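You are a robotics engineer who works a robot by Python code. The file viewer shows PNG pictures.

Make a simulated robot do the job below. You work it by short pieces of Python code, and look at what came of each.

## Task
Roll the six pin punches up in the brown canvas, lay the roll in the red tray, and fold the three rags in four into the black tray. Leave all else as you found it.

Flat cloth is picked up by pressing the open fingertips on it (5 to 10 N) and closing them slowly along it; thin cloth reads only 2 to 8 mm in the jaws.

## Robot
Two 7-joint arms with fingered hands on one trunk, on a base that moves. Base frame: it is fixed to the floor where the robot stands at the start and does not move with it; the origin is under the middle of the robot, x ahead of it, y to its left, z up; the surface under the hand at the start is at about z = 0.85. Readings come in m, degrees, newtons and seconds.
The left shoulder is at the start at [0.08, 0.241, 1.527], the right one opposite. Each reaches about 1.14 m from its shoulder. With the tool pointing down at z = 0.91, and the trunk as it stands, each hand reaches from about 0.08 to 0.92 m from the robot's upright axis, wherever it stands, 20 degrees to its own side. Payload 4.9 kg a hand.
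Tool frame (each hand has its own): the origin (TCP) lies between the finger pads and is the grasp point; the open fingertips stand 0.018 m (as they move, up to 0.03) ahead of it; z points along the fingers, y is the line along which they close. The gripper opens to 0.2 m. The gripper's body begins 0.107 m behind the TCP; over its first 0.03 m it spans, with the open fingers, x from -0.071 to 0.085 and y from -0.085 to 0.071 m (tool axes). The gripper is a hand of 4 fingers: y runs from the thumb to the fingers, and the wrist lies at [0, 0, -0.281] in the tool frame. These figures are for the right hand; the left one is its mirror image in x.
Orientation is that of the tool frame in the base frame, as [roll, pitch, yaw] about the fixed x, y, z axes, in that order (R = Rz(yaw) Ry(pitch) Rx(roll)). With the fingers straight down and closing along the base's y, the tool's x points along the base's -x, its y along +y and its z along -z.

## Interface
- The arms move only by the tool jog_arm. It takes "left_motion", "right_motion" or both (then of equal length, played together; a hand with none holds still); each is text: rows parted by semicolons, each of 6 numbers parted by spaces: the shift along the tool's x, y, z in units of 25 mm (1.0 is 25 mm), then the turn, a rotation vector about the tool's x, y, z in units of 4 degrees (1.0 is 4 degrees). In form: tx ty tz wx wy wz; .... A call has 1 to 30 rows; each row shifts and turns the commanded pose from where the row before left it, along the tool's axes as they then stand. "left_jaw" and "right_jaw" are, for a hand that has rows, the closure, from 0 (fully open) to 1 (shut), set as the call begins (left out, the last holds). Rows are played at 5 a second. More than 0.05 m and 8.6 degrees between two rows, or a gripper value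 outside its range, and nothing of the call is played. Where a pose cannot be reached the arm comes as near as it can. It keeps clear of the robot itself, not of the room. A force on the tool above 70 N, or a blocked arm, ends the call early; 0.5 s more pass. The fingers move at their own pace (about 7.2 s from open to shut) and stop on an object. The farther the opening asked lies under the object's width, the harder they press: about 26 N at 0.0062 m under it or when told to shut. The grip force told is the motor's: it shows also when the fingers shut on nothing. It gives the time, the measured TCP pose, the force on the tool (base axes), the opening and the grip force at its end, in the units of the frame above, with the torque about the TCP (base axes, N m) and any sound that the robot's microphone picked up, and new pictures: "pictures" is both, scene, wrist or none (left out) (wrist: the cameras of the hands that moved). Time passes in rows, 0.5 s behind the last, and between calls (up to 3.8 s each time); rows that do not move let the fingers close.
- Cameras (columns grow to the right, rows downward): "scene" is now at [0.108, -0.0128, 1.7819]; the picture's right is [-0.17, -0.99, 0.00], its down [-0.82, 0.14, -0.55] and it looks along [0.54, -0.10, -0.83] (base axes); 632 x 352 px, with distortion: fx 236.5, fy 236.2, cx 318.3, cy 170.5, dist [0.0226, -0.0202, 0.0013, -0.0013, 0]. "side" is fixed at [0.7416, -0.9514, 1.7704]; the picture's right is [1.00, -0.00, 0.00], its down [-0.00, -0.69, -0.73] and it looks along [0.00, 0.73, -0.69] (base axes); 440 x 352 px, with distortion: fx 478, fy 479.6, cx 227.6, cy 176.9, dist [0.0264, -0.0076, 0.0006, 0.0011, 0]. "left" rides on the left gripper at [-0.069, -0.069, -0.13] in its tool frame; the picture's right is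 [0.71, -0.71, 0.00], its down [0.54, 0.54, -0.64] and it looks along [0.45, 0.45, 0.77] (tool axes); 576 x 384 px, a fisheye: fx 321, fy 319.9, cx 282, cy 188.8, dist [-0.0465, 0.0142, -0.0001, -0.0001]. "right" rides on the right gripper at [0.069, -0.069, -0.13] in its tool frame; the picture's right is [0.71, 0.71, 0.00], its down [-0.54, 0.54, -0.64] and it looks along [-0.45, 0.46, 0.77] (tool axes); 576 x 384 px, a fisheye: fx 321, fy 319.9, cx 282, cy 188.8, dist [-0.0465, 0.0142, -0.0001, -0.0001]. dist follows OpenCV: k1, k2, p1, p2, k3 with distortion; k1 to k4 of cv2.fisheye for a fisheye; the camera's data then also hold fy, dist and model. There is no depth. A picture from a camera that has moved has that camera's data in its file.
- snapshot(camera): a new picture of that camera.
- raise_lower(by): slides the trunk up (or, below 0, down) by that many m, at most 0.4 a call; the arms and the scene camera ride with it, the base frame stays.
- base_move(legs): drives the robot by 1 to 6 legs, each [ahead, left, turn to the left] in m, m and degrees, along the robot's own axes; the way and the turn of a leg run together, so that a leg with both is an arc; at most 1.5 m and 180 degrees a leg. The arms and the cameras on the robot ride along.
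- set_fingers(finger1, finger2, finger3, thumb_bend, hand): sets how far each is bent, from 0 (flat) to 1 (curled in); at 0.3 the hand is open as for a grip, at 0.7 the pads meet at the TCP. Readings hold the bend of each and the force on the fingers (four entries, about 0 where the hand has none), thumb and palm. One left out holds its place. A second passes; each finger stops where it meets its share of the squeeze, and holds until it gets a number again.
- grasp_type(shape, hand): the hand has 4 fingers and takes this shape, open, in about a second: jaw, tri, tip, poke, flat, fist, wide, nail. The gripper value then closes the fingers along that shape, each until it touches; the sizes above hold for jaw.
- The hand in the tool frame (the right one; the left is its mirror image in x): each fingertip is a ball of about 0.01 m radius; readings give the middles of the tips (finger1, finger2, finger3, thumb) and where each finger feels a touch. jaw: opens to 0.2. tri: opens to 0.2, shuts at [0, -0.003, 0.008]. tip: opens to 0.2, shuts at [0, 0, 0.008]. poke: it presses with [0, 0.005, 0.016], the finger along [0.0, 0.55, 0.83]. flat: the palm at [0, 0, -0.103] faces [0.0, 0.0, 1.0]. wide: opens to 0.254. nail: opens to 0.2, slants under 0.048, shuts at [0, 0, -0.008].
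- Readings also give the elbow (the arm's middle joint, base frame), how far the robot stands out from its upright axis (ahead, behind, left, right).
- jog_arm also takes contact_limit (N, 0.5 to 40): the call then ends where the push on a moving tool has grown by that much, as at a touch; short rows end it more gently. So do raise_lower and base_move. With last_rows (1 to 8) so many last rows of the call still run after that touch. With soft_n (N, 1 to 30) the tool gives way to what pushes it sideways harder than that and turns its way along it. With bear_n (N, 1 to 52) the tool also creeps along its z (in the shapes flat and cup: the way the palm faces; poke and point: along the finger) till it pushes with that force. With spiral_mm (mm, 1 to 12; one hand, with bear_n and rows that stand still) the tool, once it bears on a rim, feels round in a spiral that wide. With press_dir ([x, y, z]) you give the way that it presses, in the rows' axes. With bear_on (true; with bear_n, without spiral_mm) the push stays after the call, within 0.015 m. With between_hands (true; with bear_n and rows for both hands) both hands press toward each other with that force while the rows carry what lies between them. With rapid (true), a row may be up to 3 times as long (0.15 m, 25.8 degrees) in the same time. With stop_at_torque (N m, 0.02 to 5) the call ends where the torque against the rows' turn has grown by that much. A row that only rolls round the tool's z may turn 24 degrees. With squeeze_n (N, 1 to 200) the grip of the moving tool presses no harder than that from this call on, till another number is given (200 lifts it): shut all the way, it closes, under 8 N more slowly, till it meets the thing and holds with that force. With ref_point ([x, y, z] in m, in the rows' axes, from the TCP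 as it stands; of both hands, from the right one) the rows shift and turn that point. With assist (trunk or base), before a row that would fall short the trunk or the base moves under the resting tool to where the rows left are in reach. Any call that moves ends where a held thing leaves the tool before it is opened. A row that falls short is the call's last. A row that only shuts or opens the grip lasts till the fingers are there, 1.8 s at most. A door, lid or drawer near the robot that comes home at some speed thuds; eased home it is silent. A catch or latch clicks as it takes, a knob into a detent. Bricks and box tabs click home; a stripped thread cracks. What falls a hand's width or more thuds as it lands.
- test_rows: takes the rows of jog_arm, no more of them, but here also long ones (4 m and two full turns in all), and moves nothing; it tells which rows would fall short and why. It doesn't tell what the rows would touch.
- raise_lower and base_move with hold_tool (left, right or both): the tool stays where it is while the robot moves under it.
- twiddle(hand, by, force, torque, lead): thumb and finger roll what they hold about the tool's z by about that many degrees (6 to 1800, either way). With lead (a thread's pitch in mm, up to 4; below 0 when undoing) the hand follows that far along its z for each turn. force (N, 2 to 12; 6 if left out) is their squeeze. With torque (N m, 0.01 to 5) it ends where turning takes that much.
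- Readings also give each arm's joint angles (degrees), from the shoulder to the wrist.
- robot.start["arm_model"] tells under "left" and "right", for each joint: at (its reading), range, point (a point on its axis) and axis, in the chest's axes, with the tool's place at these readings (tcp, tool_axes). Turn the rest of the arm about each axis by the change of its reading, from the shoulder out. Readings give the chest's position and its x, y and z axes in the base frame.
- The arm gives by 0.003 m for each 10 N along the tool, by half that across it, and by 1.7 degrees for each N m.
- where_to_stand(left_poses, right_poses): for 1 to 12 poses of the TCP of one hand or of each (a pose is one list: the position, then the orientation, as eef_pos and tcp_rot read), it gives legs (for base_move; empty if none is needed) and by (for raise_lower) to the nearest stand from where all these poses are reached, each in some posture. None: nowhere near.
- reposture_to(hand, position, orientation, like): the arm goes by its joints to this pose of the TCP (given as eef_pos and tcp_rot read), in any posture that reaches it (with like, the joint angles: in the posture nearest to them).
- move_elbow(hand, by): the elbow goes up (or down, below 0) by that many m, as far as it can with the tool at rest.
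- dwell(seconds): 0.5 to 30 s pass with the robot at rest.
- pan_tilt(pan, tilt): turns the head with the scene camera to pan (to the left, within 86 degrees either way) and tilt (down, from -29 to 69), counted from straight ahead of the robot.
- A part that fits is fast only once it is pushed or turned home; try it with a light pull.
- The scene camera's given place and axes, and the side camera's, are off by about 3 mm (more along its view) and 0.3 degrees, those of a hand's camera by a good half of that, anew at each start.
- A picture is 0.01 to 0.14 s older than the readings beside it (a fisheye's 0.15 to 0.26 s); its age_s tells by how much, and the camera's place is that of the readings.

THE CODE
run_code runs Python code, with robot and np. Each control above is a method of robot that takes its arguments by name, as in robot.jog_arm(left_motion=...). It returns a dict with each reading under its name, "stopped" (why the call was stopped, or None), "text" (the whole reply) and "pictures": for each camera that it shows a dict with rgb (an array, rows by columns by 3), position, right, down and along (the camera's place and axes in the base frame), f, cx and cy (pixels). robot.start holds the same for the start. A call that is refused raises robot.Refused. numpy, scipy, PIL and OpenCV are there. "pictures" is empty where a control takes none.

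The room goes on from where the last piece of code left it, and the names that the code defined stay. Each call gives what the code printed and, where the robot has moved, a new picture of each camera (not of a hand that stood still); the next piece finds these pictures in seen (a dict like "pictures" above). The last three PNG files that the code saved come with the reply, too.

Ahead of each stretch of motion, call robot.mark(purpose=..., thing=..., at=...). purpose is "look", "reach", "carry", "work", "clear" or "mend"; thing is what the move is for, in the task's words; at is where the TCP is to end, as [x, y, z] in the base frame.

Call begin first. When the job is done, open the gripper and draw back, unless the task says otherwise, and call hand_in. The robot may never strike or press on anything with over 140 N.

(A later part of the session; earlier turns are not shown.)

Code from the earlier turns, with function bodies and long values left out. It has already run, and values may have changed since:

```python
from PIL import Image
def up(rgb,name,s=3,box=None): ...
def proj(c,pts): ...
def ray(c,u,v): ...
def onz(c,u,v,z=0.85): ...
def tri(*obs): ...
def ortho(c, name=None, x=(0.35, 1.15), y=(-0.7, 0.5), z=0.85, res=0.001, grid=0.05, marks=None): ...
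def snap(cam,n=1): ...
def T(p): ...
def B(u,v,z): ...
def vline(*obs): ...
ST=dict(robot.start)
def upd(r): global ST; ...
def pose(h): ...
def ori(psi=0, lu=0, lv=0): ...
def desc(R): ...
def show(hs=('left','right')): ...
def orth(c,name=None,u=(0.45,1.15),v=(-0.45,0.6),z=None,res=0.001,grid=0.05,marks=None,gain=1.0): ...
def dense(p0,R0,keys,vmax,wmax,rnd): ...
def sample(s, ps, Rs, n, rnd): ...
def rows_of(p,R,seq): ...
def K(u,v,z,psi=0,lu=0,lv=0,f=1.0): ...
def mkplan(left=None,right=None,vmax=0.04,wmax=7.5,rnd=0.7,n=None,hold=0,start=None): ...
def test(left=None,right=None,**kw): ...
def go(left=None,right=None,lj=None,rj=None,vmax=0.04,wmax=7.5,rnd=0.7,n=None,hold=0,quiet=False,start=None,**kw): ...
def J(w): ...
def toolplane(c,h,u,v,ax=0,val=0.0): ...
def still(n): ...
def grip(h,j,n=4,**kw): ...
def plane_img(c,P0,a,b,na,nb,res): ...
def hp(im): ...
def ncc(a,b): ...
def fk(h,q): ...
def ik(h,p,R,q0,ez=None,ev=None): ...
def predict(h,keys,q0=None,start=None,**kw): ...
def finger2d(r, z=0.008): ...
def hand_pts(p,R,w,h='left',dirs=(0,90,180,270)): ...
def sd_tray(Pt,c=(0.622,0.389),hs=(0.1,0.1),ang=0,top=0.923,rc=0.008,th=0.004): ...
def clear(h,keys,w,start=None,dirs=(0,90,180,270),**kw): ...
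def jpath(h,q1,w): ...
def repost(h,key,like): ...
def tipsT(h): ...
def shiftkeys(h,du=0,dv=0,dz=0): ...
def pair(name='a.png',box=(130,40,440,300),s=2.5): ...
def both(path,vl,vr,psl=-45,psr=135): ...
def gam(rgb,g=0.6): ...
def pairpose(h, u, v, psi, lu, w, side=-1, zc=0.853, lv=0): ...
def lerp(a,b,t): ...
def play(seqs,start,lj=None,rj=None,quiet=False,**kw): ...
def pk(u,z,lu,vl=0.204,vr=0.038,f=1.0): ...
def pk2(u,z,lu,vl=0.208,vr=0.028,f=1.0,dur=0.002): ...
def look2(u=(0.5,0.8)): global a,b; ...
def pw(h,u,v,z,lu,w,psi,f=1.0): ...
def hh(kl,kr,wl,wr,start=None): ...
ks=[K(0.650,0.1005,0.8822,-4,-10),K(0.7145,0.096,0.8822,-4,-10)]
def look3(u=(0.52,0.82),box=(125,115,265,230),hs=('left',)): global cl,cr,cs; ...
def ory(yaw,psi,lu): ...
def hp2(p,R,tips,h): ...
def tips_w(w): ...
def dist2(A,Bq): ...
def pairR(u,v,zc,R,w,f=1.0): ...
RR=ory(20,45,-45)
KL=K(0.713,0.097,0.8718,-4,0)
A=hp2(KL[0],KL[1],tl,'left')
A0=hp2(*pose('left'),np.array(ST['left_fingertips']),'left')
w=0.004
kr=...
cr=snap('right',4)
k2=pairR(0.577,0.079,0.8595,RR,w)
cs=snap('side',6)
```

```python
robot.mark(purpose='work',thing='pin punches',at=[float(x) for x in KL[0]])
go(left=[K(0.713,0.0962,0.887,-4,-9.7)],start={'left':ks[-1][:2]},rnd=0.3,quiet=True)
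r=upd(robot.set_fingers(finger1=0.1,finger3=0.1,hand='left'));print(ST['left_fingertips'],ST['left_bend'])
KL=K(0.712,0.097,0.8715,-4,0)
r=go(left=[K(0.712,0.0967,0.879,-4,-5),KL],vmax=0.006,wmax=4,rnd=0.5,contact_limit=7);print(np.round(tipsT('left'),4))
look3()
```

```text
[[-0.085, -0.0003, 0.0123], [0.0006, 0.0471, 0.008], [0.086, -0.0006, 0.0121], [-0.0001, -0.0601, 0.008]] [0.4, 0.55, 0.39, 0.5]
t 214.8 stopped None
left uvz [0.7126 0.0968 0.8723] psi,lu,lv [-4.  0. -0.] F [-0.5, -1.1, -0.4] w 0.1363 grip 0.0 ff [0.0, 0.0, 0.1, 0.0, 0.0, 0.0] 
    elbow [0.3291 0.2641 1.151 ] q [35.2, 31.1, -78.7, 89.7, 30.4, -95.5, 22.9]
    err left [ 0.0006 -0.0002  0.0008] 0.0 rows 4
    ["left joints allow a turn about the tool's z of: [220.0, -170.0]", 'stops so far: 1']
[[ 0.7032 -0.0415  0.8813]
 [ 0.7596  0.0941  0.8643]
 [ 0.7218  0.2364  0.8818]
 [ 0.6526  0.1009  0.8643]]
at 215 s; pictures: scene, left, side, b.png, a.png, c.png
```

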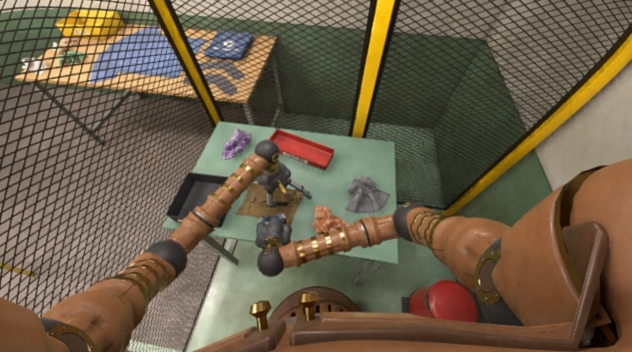

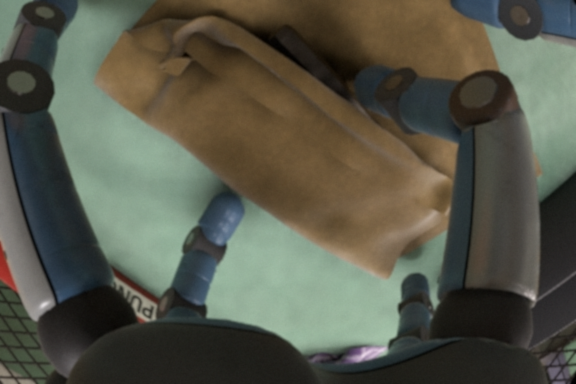

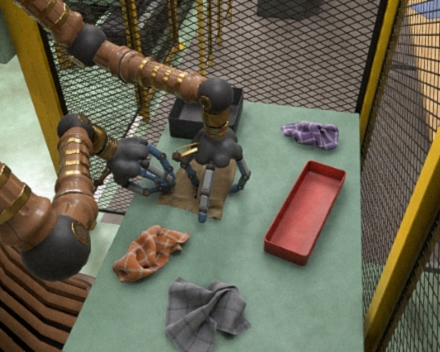

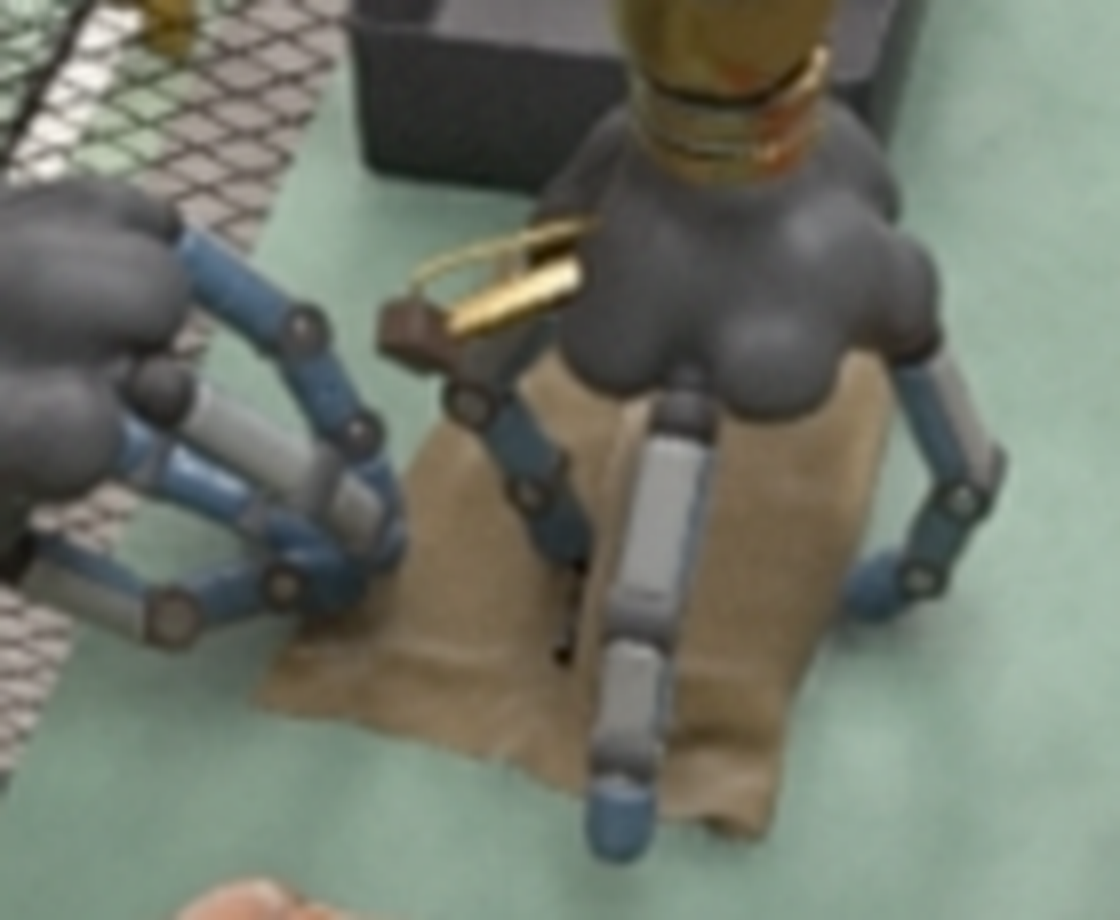

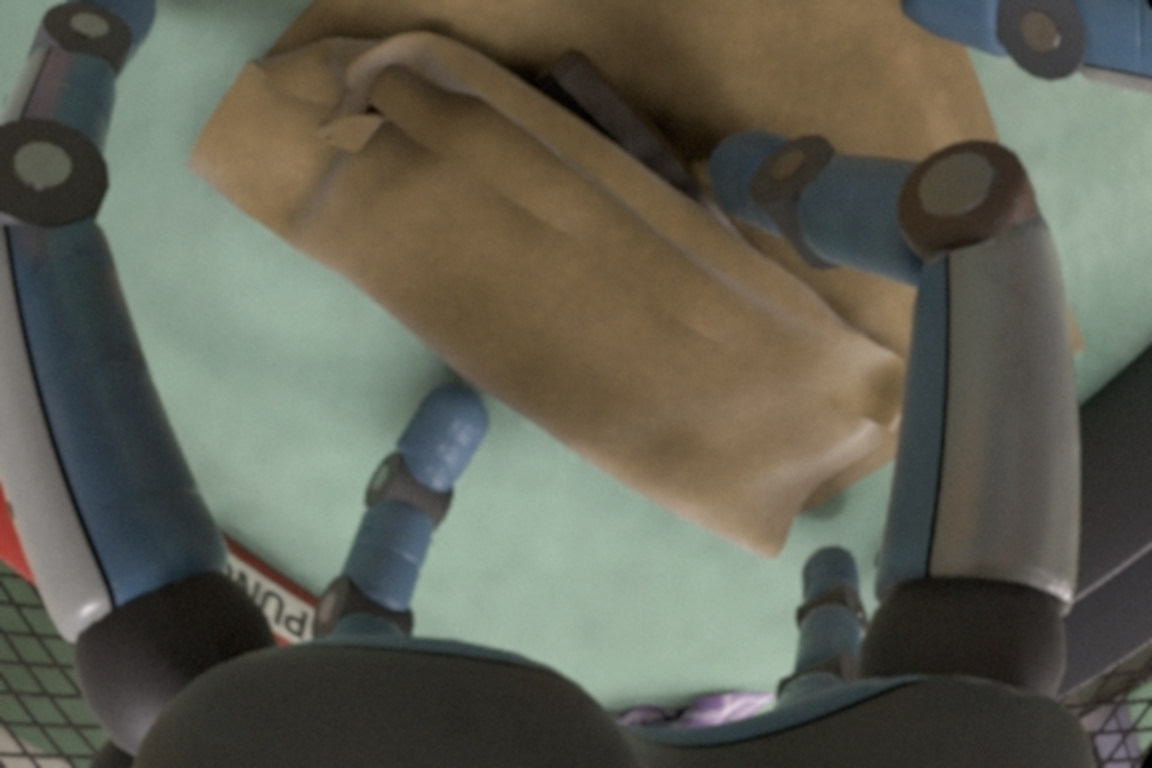

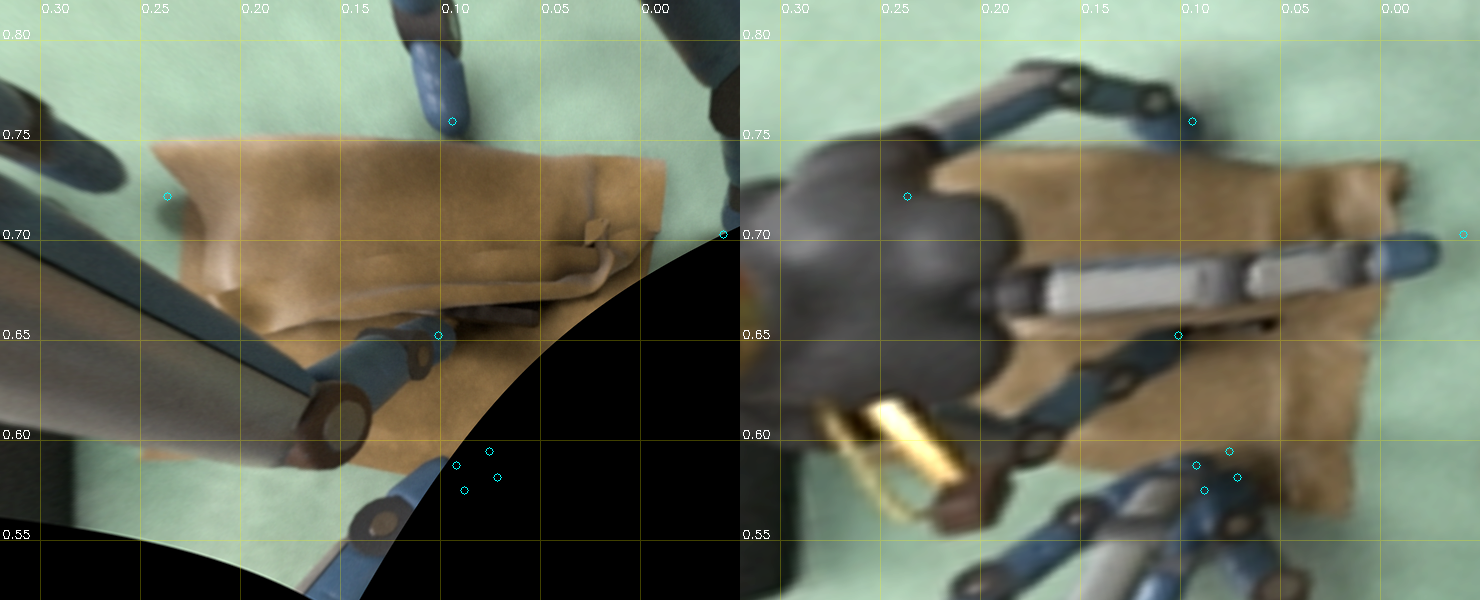

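```python
KL2=K(0.712,0.097,0.8700,-4,0)
go(left=[KL2],start={'left':KL[:2]},rnd=0.3,quiet=True);KL=KL2
r=upd(robot.set_fingers(thumb_bend=0.62,hand='left'));show();print(ST['left_bend'],ST.get('left_touch'));print(np.round(tipsT('left'),4))
look3()
```

```text
t 216.4 stopped None
left uvz [0.7105 0.0971 0.8736] psi,lu,lv [-4.   0.8 -0.1] F [-5.5, -0.1, 11.8] w 0.1333 grip 3.4 ff [0.0, 0.2, 0.0, 0.0, 6.1, 0.0] 
    elbow [0.3322 0.2636 1.152 ] q [34.6, 31.4, -78.3, 89.2, 31.0, -96.1, 22.9]
right uvz [0.5783 0.0795 0.8735] psi,lu,lv [ 64.8 -42.5 -15.4] F [0.4, -0.4, -0.5] w 0.004 grip 0.1 ff [0.0, 0.1, 0.0, 0.1, 0.1, 0.1] 
    elbow [ 0.534  -0.3715  1.144 ] q [29.4, 33.4, -122.6, 104.0, -17.5, -89.1, 51.2]
[0.08, 0.53, 0.1, 0.6] [None, None, None, [-0.0001, -0.0389, 0.0156]]
[[ 0.7012 -0.0414  0.883 ]
 [ 0.762   0.0934  0.8645]
 [ 0.7199  0.2367  0.8831]
 [ 0.6646  0.1007  0.8613]]
at 217 s; pictures: scene, left, side, b.png, a.png, c.png
```

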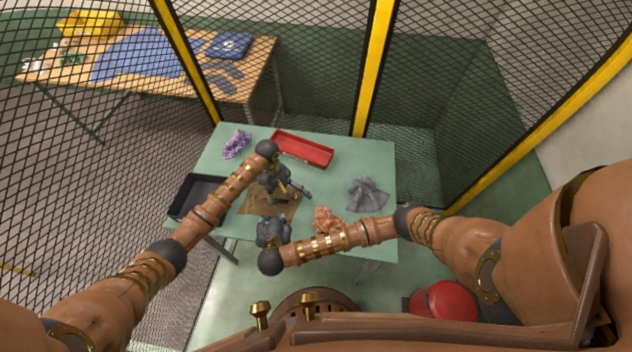

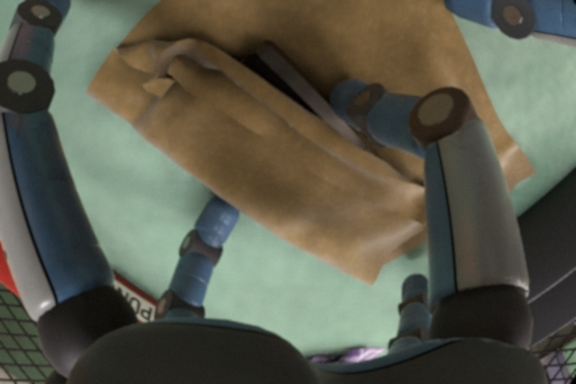

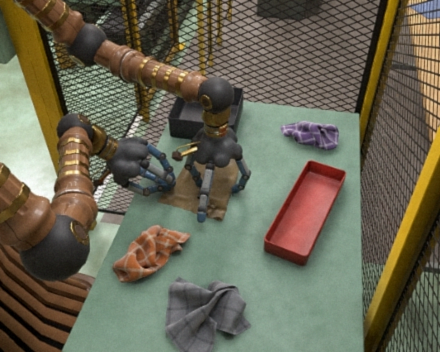

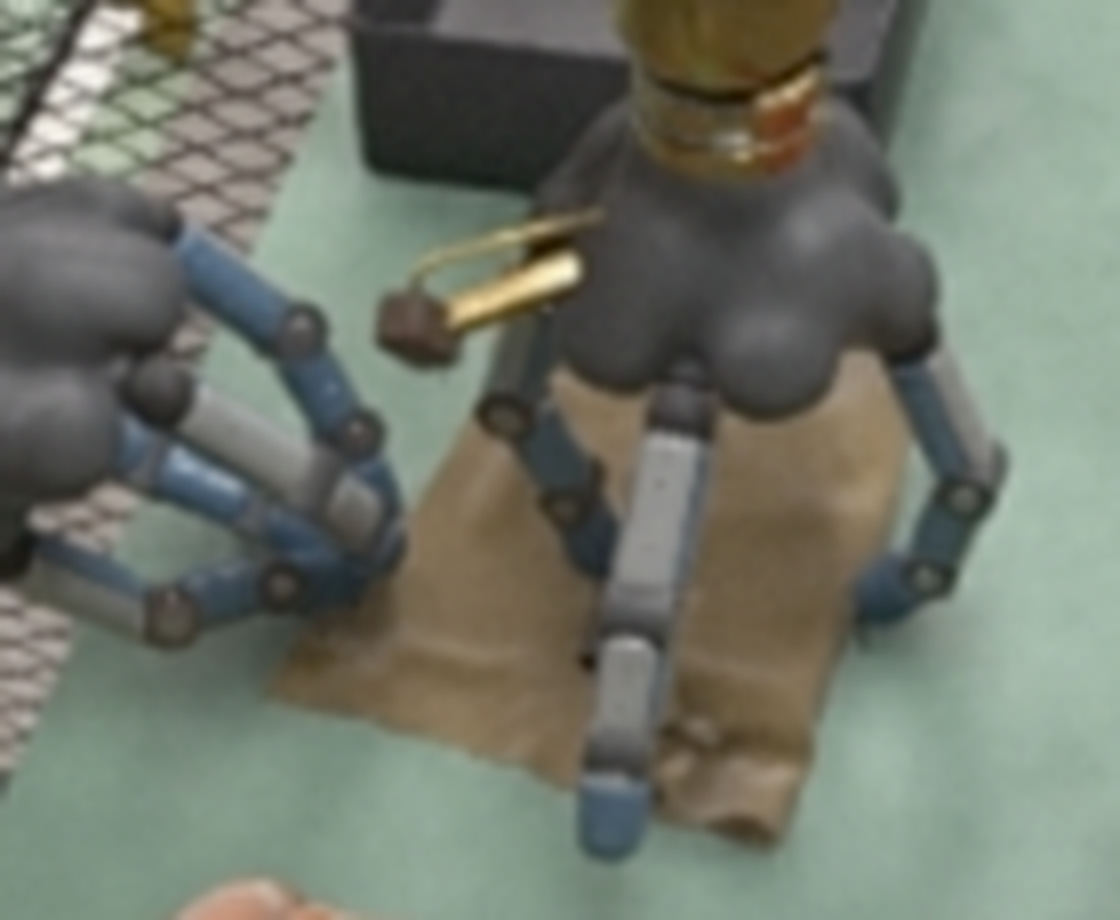

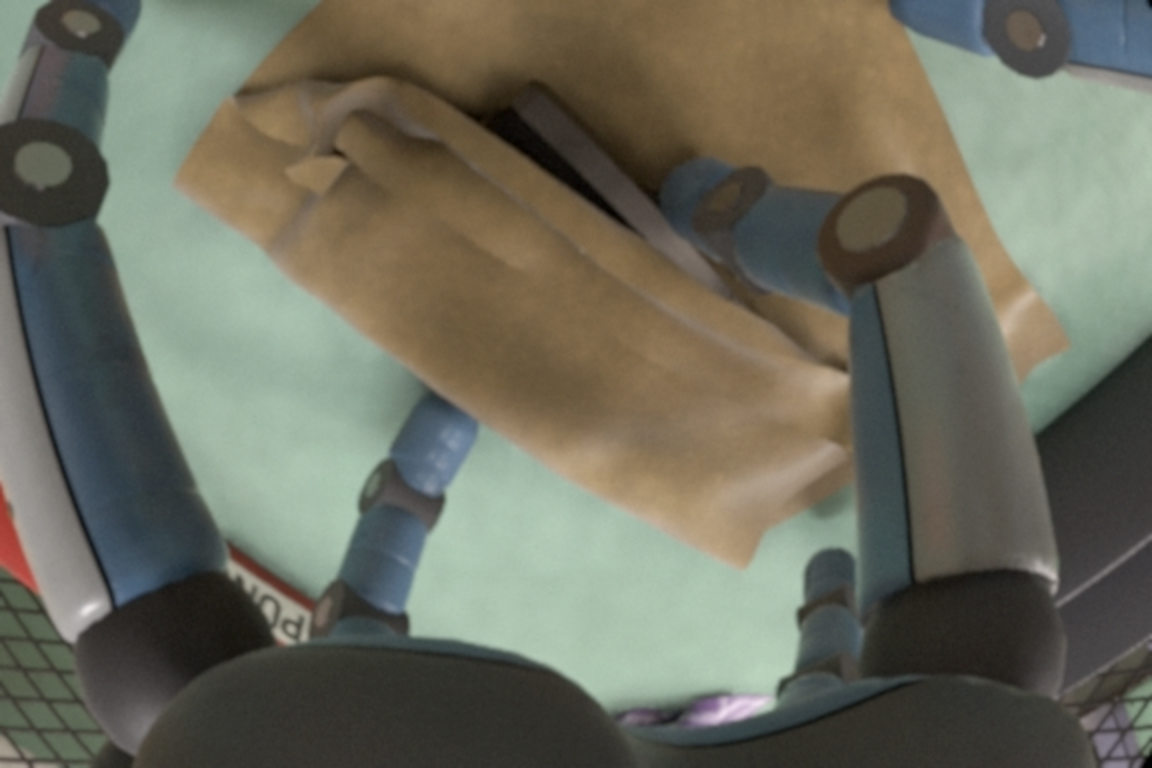

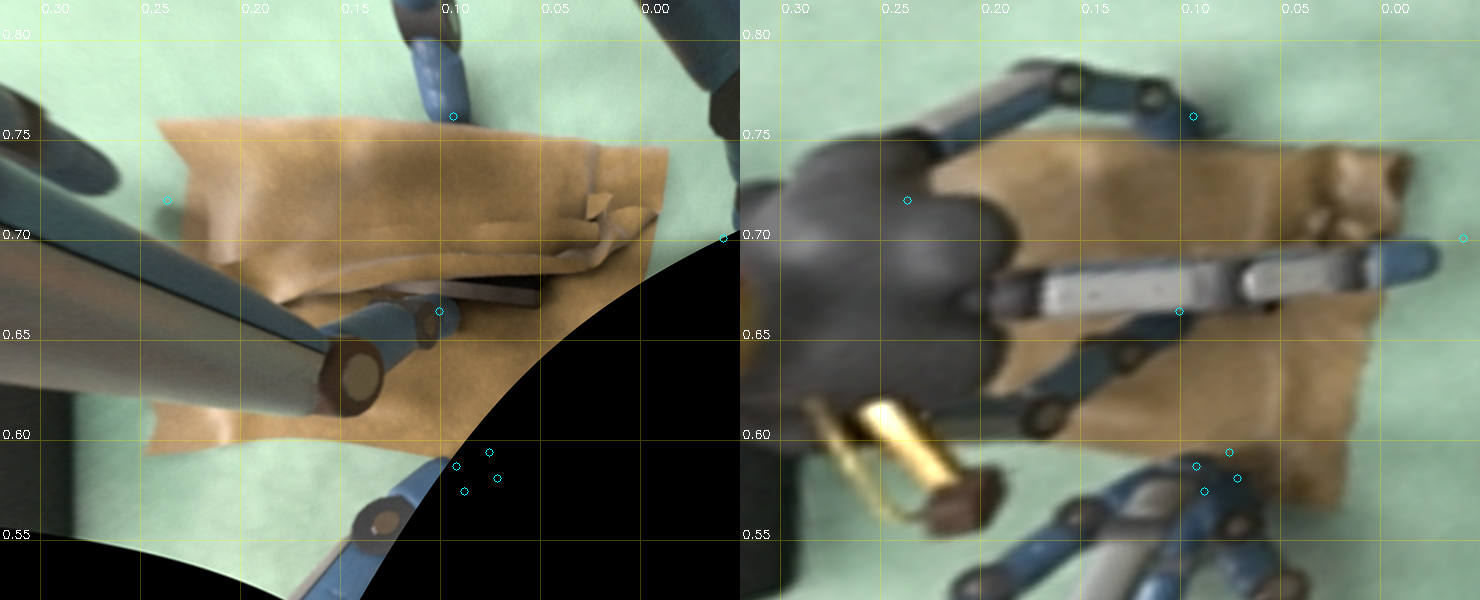

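```python
A0=hp2(*pose('left'),np.array(ST['left_fingertips']),'left');print(ST['left_fingertips'])
for yaw,lu,u,v in [(20,-35,0.605,0.075),(20,-38,0.607,0.075),(12,-36,0.607,0.08),(5,-36,0.607,0.095),(20,-36,0.606,0.065)]:
    k=pairR(u,v,0.861,ory(yaw,45,lu),0.004);Bq=hp2(k[0],k[1],tips_w(0.004),'right')
    d=np.linalg.norm(A0[0][:,None]-Bq[0][None],axis=2)-A0[1][:,None]-Bq[1][None];i,j=np.unravel_index(d.argmin(),d.shape)
    print(yaw,lu,u,v,round(d.min()*1000),np.round(A0[0][i],3),np.round(Bq[0][j],3),'wrist',np.round(Bq[0][-1],3))
cl=snap('left',6);up(gam(cl['rgb'],0.6),'a.png',5,(190,10,430,200))
cr=snap('right',4);up(gam(cr['rgb'],0.7),'b.png',4,(120,60,500,220))
cs=snap('side',6);Image.fromarray(orth(cs,None,u=(0.52,0.8),v=(-0.05,0.32),z=0.853,res=0.0004,gain=1.3,marks=tipsT('left')+tipsT('right'))).save('c.png')
```

```text
[[-0.1388, 0.0003, -0.0094], [-0.0001, 0.0518, 0.0084], [0.1399, -0.0005, -0.0095], [0.0004, -0.0459, 0.0129]]
20 -35 0.605 0.075 7 [0.635 0.103 0.923] [0.605 0.109 0.915] wrist [0.456 0.021 1.103]
20 -38 0.607 0.075 7 [0.635 0.103 0.923] [0.604 0.108 0.916] wrist [0.446 0.016 1.094]
12 -36 0.607 0.08 3 [0.635 0.103 0.923] [0.611 0.114 0.915] wrist [0.448 0.046 1.1  ]
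5 -36 0.607 0.095 6 [0.642 0.103 0.904] [0.617 0.118 0.897] wrist [0.445 0.081 1.1  ]
20 -36 0.606 0.065 6 [0.635 0.103 0.923] [0.605 0.099 0.915] wrist [0.453 0.009 1.1  ]
at 217 s; pictures: a.png, b.png, c.png
```

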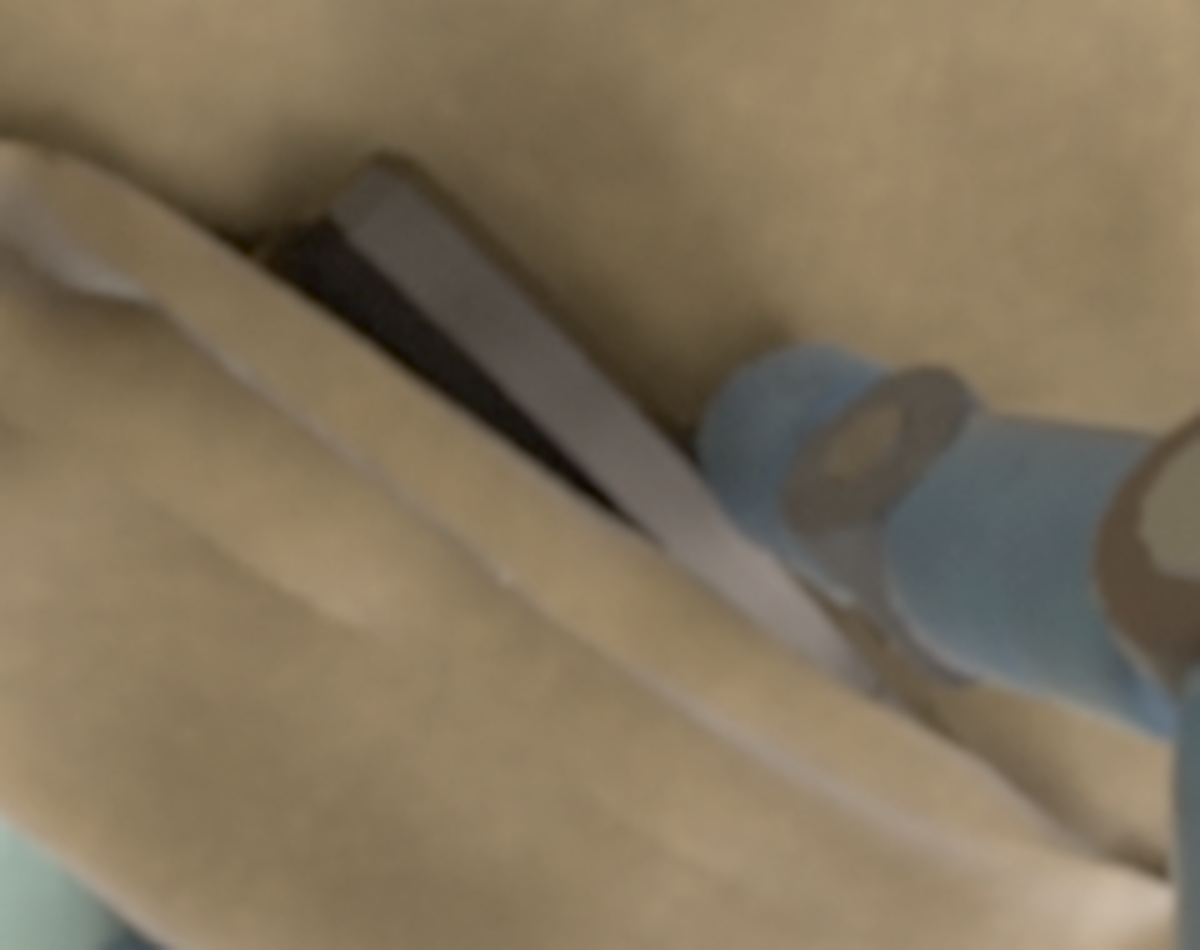

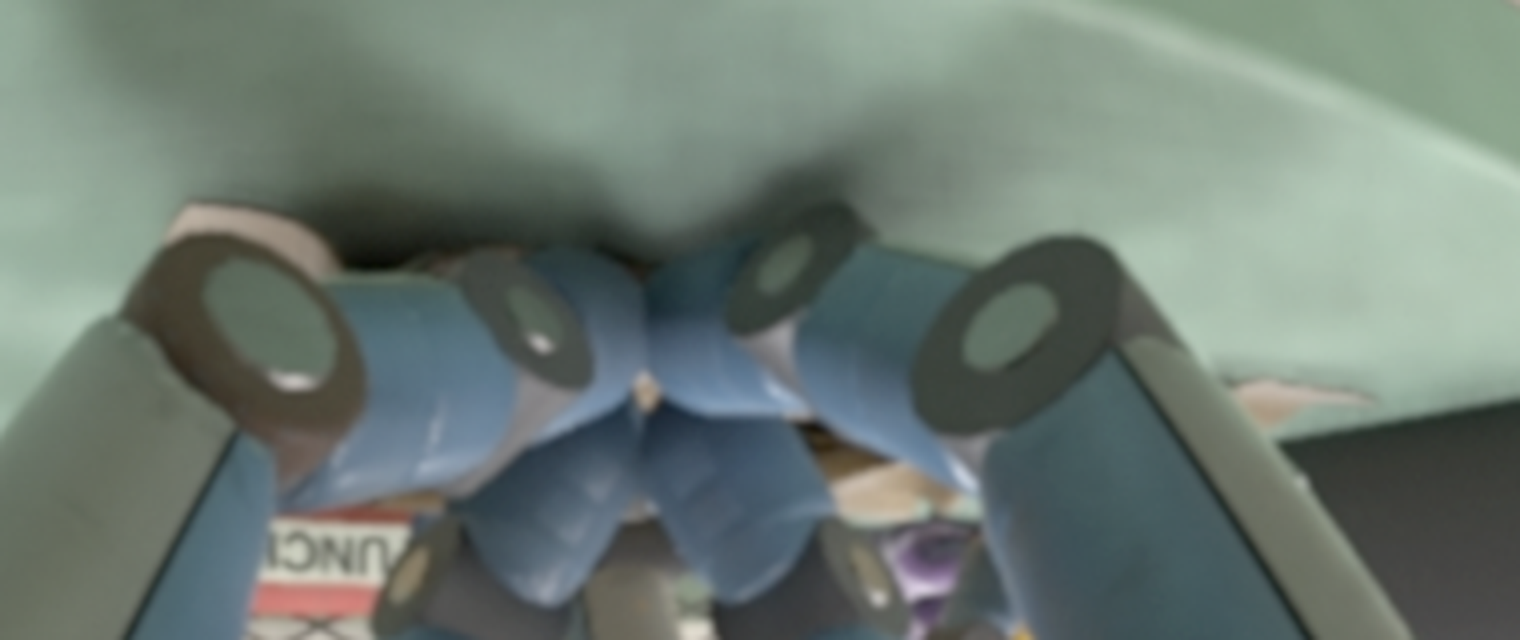

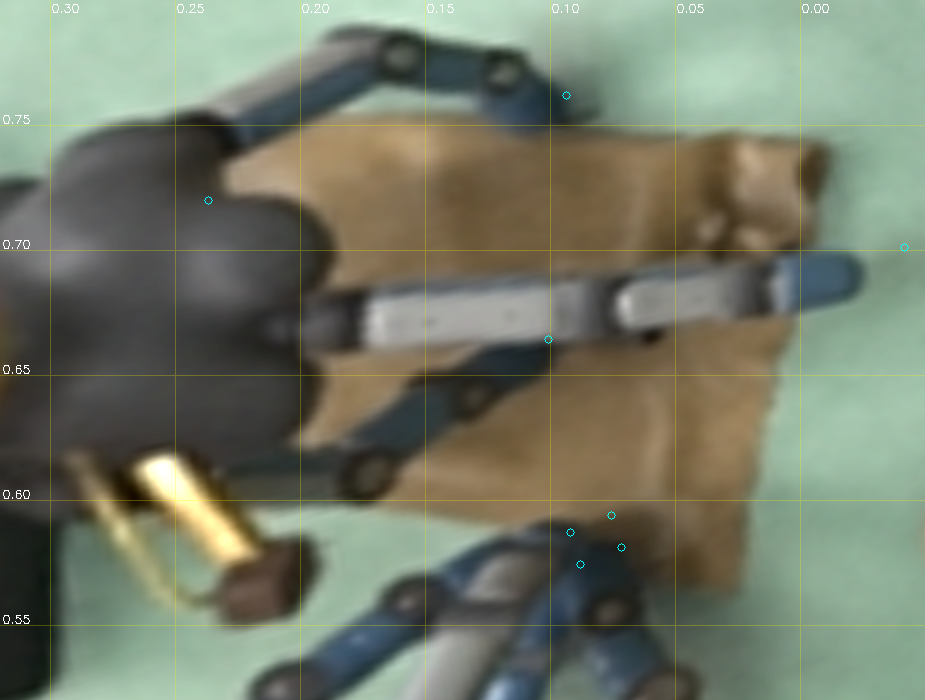

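```python
RR=ory(20,45,-37)
kr=[pairR(0.578,0.078,0.870,ory(20,45,-43),w,0.4),pairR(0.603,0.075,0.869,RR,w,0.4),pairR(0.605,0.075,0.8575,RR,w,0.15)]
robot.mark(purpose='mend',thing='brown canvas',at=[float(x) for x in kr[-1][0]])
r=go(right=kr,start={'right':k2[:2]},rnd=0.4);print(np.round(tipsT('right'),4),ST['right_touch'])
show(('left',))
cr=snap('right',4);up(gam(cr['rgb'],0.7),'b.png',3,(120,60,500,220))
```

```text
t 218.2 stopped None
right uvz [0.6084 0.0754 0.8729] psi,lu,lv [ 64.8 -35.  -12.7] F [-0.4, 0.4, 5.9] w 0.0043 grip 0.0 ff [0.0, 0.0, 0.0, 0.1, 5.9, 0.1] 
    elbow [ 0.5472 -0.3823  1.153 ] q [31.6, 35.1, -117.5, 104.8, -6.7, -86.2, 44.7]
    err right [ 0.0016 -0.0003  0.0039] 0.33 rows 6
    ["right joints allow a turn about the tool's z of: [160.0, -280.0]", 'stops so far: 1']
[[0.603  0.0835 0.8604]
 [0.6173 0.0881 0.8717]
 [0.6238 0.0715 0.871 ]
 [0.61   0.0679 0.8619]] [None, None, None, [0.0042, -0.0096, 0.0147]]
t 218.2 stopped None
left uvz [0.7113 0.097  0.874 ] psi,lu,lv [-4.   0.6 -0. ] F [-3.3, -0.4, 11.8] w 0.1333 grip 4.7 ff [0.0, 0.5, 0.1, 0.1, 9.5, 0.0] 
    elbow [0.3322 0.2636 1.152 ] q [34.7, 31.4, -78.3, 89.3, 30.9, -96.0, 22.9]
at 218 s; pictures: scene, right, side, b.png
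```

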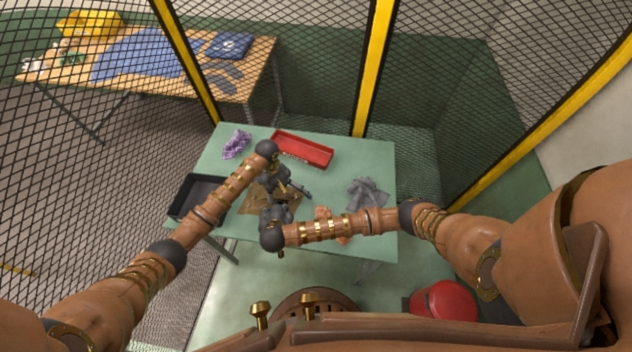

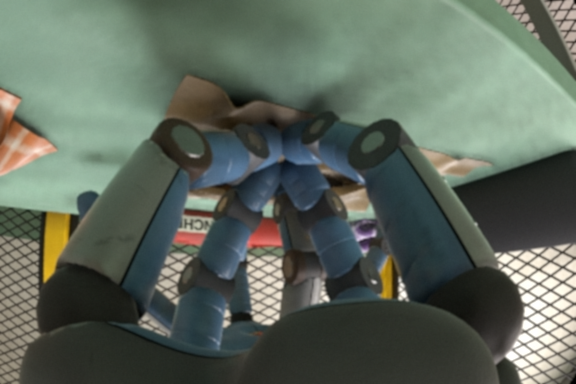

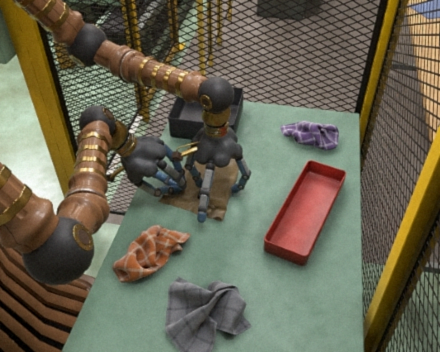

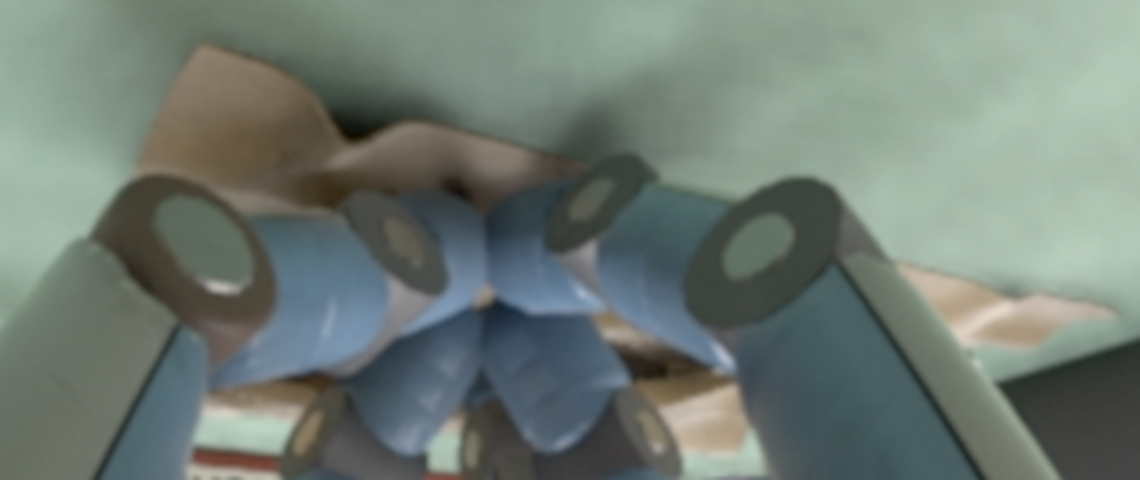

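```python
KR=kr[-1]
KL2=K(0.711,0.097,0.8758,-4,0)
robot.mark(purpose='work',thing='pin punches',at=[float(x) for x in KL2[0]])
go(left=[KL2],start={'left':KL[:2]},rnd=0.3,hold=3);KL=KL2
print(ST['left_bend'],ST.get('left_touch'),ST['left_fingertips']);print(np.round(tipsT('left'),4));show(('right',))
look3()
```

```text
t 219.2 stopped None
left uvz [0.711  0.0969 0.8766] psi,lu,lv [-4.  -0.1  0. ] F [-1.1, -0.2, 3.1] w 0.1333 grip 4.2 ff [0.0, 0.6, 0.1, 0.0, 7.2, 0.1] 
    elbow [0.3281 0.2639 1.15  ] q [35.6, 31.0, -78.7, 90.5, 30.3, -96.0, 22.9]
    err left [ 0.     -0.0001  0.0008] 0.1 rows 4
    ["left joints allow a turn about the tool's z of: [220.0, -170.0]", 'stops so far: 1']
[0.08, 0.55, 0.1, 0.6] [None, [-0.0004, 0.0412, 0.014], None, [0.0002, -0.0385, 0.0155]] [[-0.1388, 0.0003, -0.0094], [0.0, 0.0476, 0.008], [0.1399, -0.0005, -0.0095], [0.0, -0.0463, 0.0135]]
[[ 0.7016 -0.0416  0.886 ]
 [ 0.7585  0.0936  0.8687]
 [ 0.7203  0.2365  0.8861]
 [ 0.6649  0.1001  0.863 ]]
t 219.2 stopped None
right uvz [0.6086 0.0757 0.8731] psi,lu,lv [ 64.8 -35.  -12.7] F [-1.1, 1.1, 5.9] w 0.004 grip 0.1 ff [0.1, 0.1, 0.1, 0.0, 6.9, 0.1] 
    elbow [ 0.5472 -0.3823  1.153 ] q [31.6, 35.1, -117.4, 104.8, -6.7, -86.3, 44.6]
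at 219 s; pictures: scene, side, b.png, a.png, c.png
```

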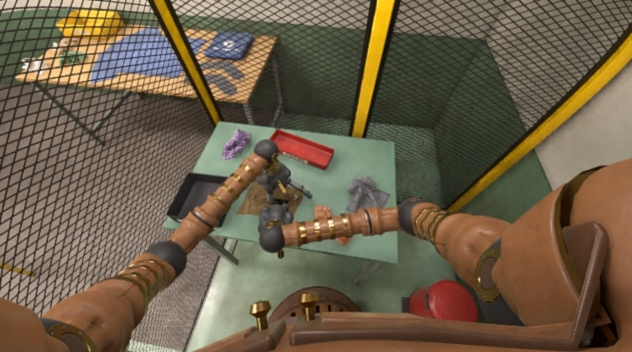

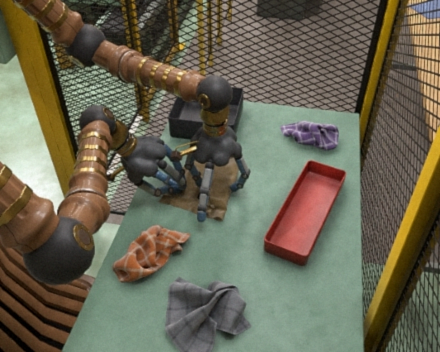

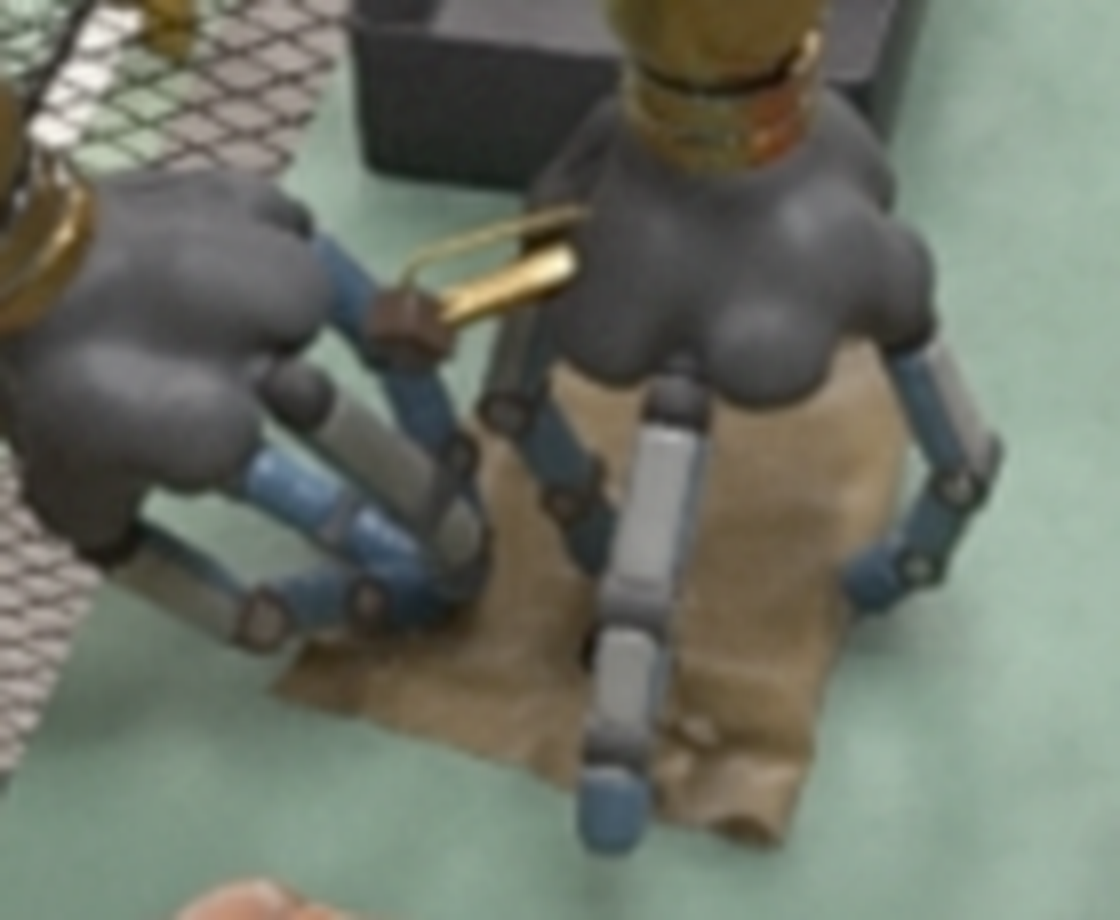

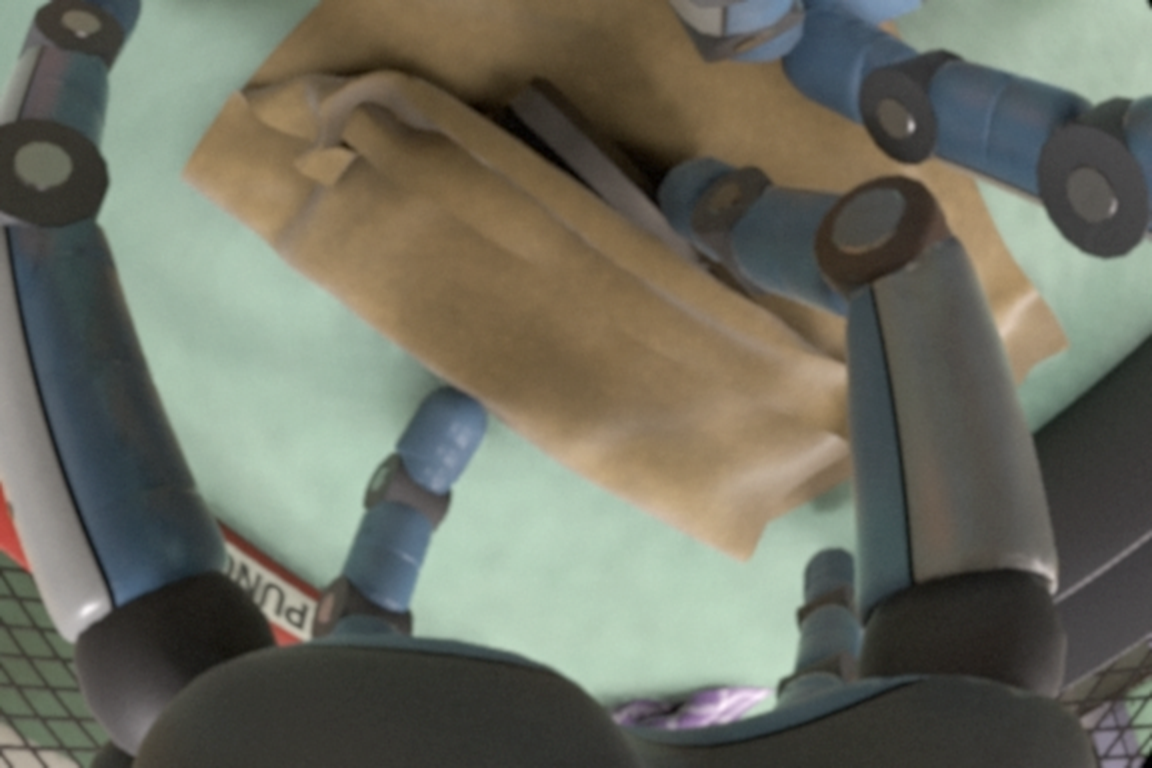

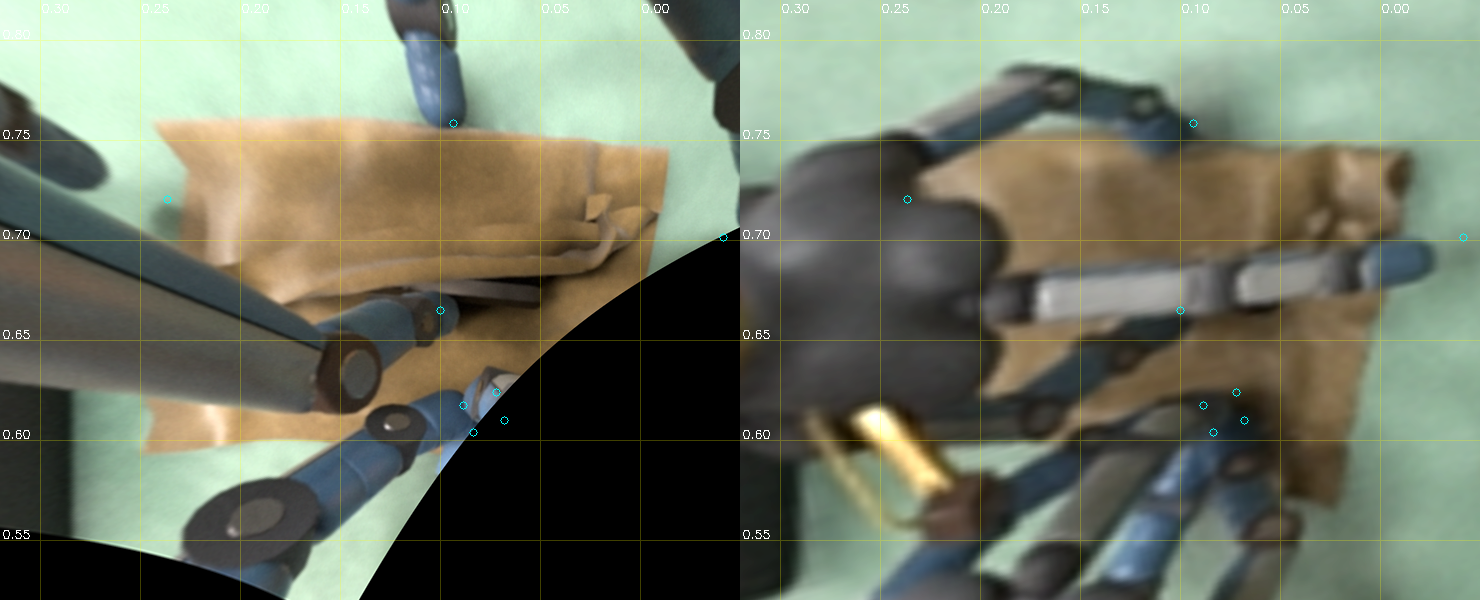

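```python
r=upd(robot.set_fingers(finger2=0.48,hand='left'));show();print(ST['left_bend'],ST.get('left_touch'),ST['left_fingertips'])
KL2=K(0.741,0.095,0.8755,-4,0)
robot.mark(purpose='work',thing='pin punches',at=[float(x) for x in KL2[0]])
go(left=[KL2],start={'left':KL[:2]},rnd=0.5,vmax=0.005);KL=KL2
print(ST['left_bend'],ST.get('left_touch'),ST['left_fingertips']);print(np.round(tipsT('left'),4));show(('right',))
look3(u=(0.55,0.85),box=(135,115,275,230))
```

```text
t 220.7 stopped None
left uvz [0.7111 0.0966 0.8761] psi,lu,lv [-4.  0. -0.] F [-0.8, -0.6, 0.7] w 0.1333 grip 0.5 ff [0.1, 0.0, 0.0, 0.0, 0.9, 0.1] 
    elbow [0.3291 0.2641 1.15  ] q [35.4, 31.0, -78.7, 90.3, 30.4, -96.0, 22.9]
right uvz [0.6085 0.0757 0.8733] psi,lu,lv [ 64.8 -35.  -12.7] F [-1.5, 1.0, 6.9] w 0.0036 grip 0.1 ff [0.0, 0.0, 0.0, 0.0, 7.6, 0.0] 
    elbow [ 0.5472 -0.3823  1.153 ] q [31.6, 35.1, -117.4, 104.9, -6.7, -86.3, 44.6]
[0.08, 0.49, 0.1, 0.6] [None, None, None, [0.0007, -0.0385, 0.0175]] [[-0.1388, 0.0003, -0.0094], [-0.0005, 0.0635, 0.008], [0.1399, -0.0005, -0.0095], [0.0, -0.0463, 0.0135]]
t 222.8 stopped None
left uvz [0.7406 0.0947 0.8761] psi,lu,lv [-4.  0. -0.] F [-1.8, -0.9, 1.2] w 0.134 grip 0.1 ff [0.0, 0.1, 0.0, 0.0, 1.1, 0.0] 
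    elbow [0.3581 0.2612 1.164 ] q [29.7, 33.9, -75.1, 85.1, 32.5, -94.1, 23.1]
    err left [-0.0004 -0.0003  0.0006] 0.0 rows 8
    ["left joints allow a turn about the tool's z of: [220.0, -170.0]", 'stops so far: 1']
[0.08, 0.49, 0.1, 0.6] [None, None, None, [-0.0005, -0.0385, 0.0173]] [[-0.1388, 0.0003, -0.0094], [-0.0005, 0.0635, 0.008], [0.1399, -0.0005, -0.0095], [0.0004, -0.0475, 0.0137]]
[[ 0.7312 -0.0437  0.8855]
 [ 0.8039  0.0898  0.8681]
 [ 0.7499  0.2343  0.8856]
 [ 0.6932  0.0985  0.8624]]
t 222.8 stopped None
right uvz [0.6091 0.0763 0.8729] psi,lu,lv [ 64.8 -35.  -12.7] F [-0.5, 1.2, 4.3] w 0.0063 grip 4.6 ff [0.0, 0.0, 0.1, 0.0, 5.1, 0.0] 
    elbow [ 0.547  -0.3813  1.152 ] q [31.6, 35.1, -117.4, 104.8, -6.8, -86.2, 44.7]
at 223 s; pictures: scene, left, side, b.png, a.png, c.png
```

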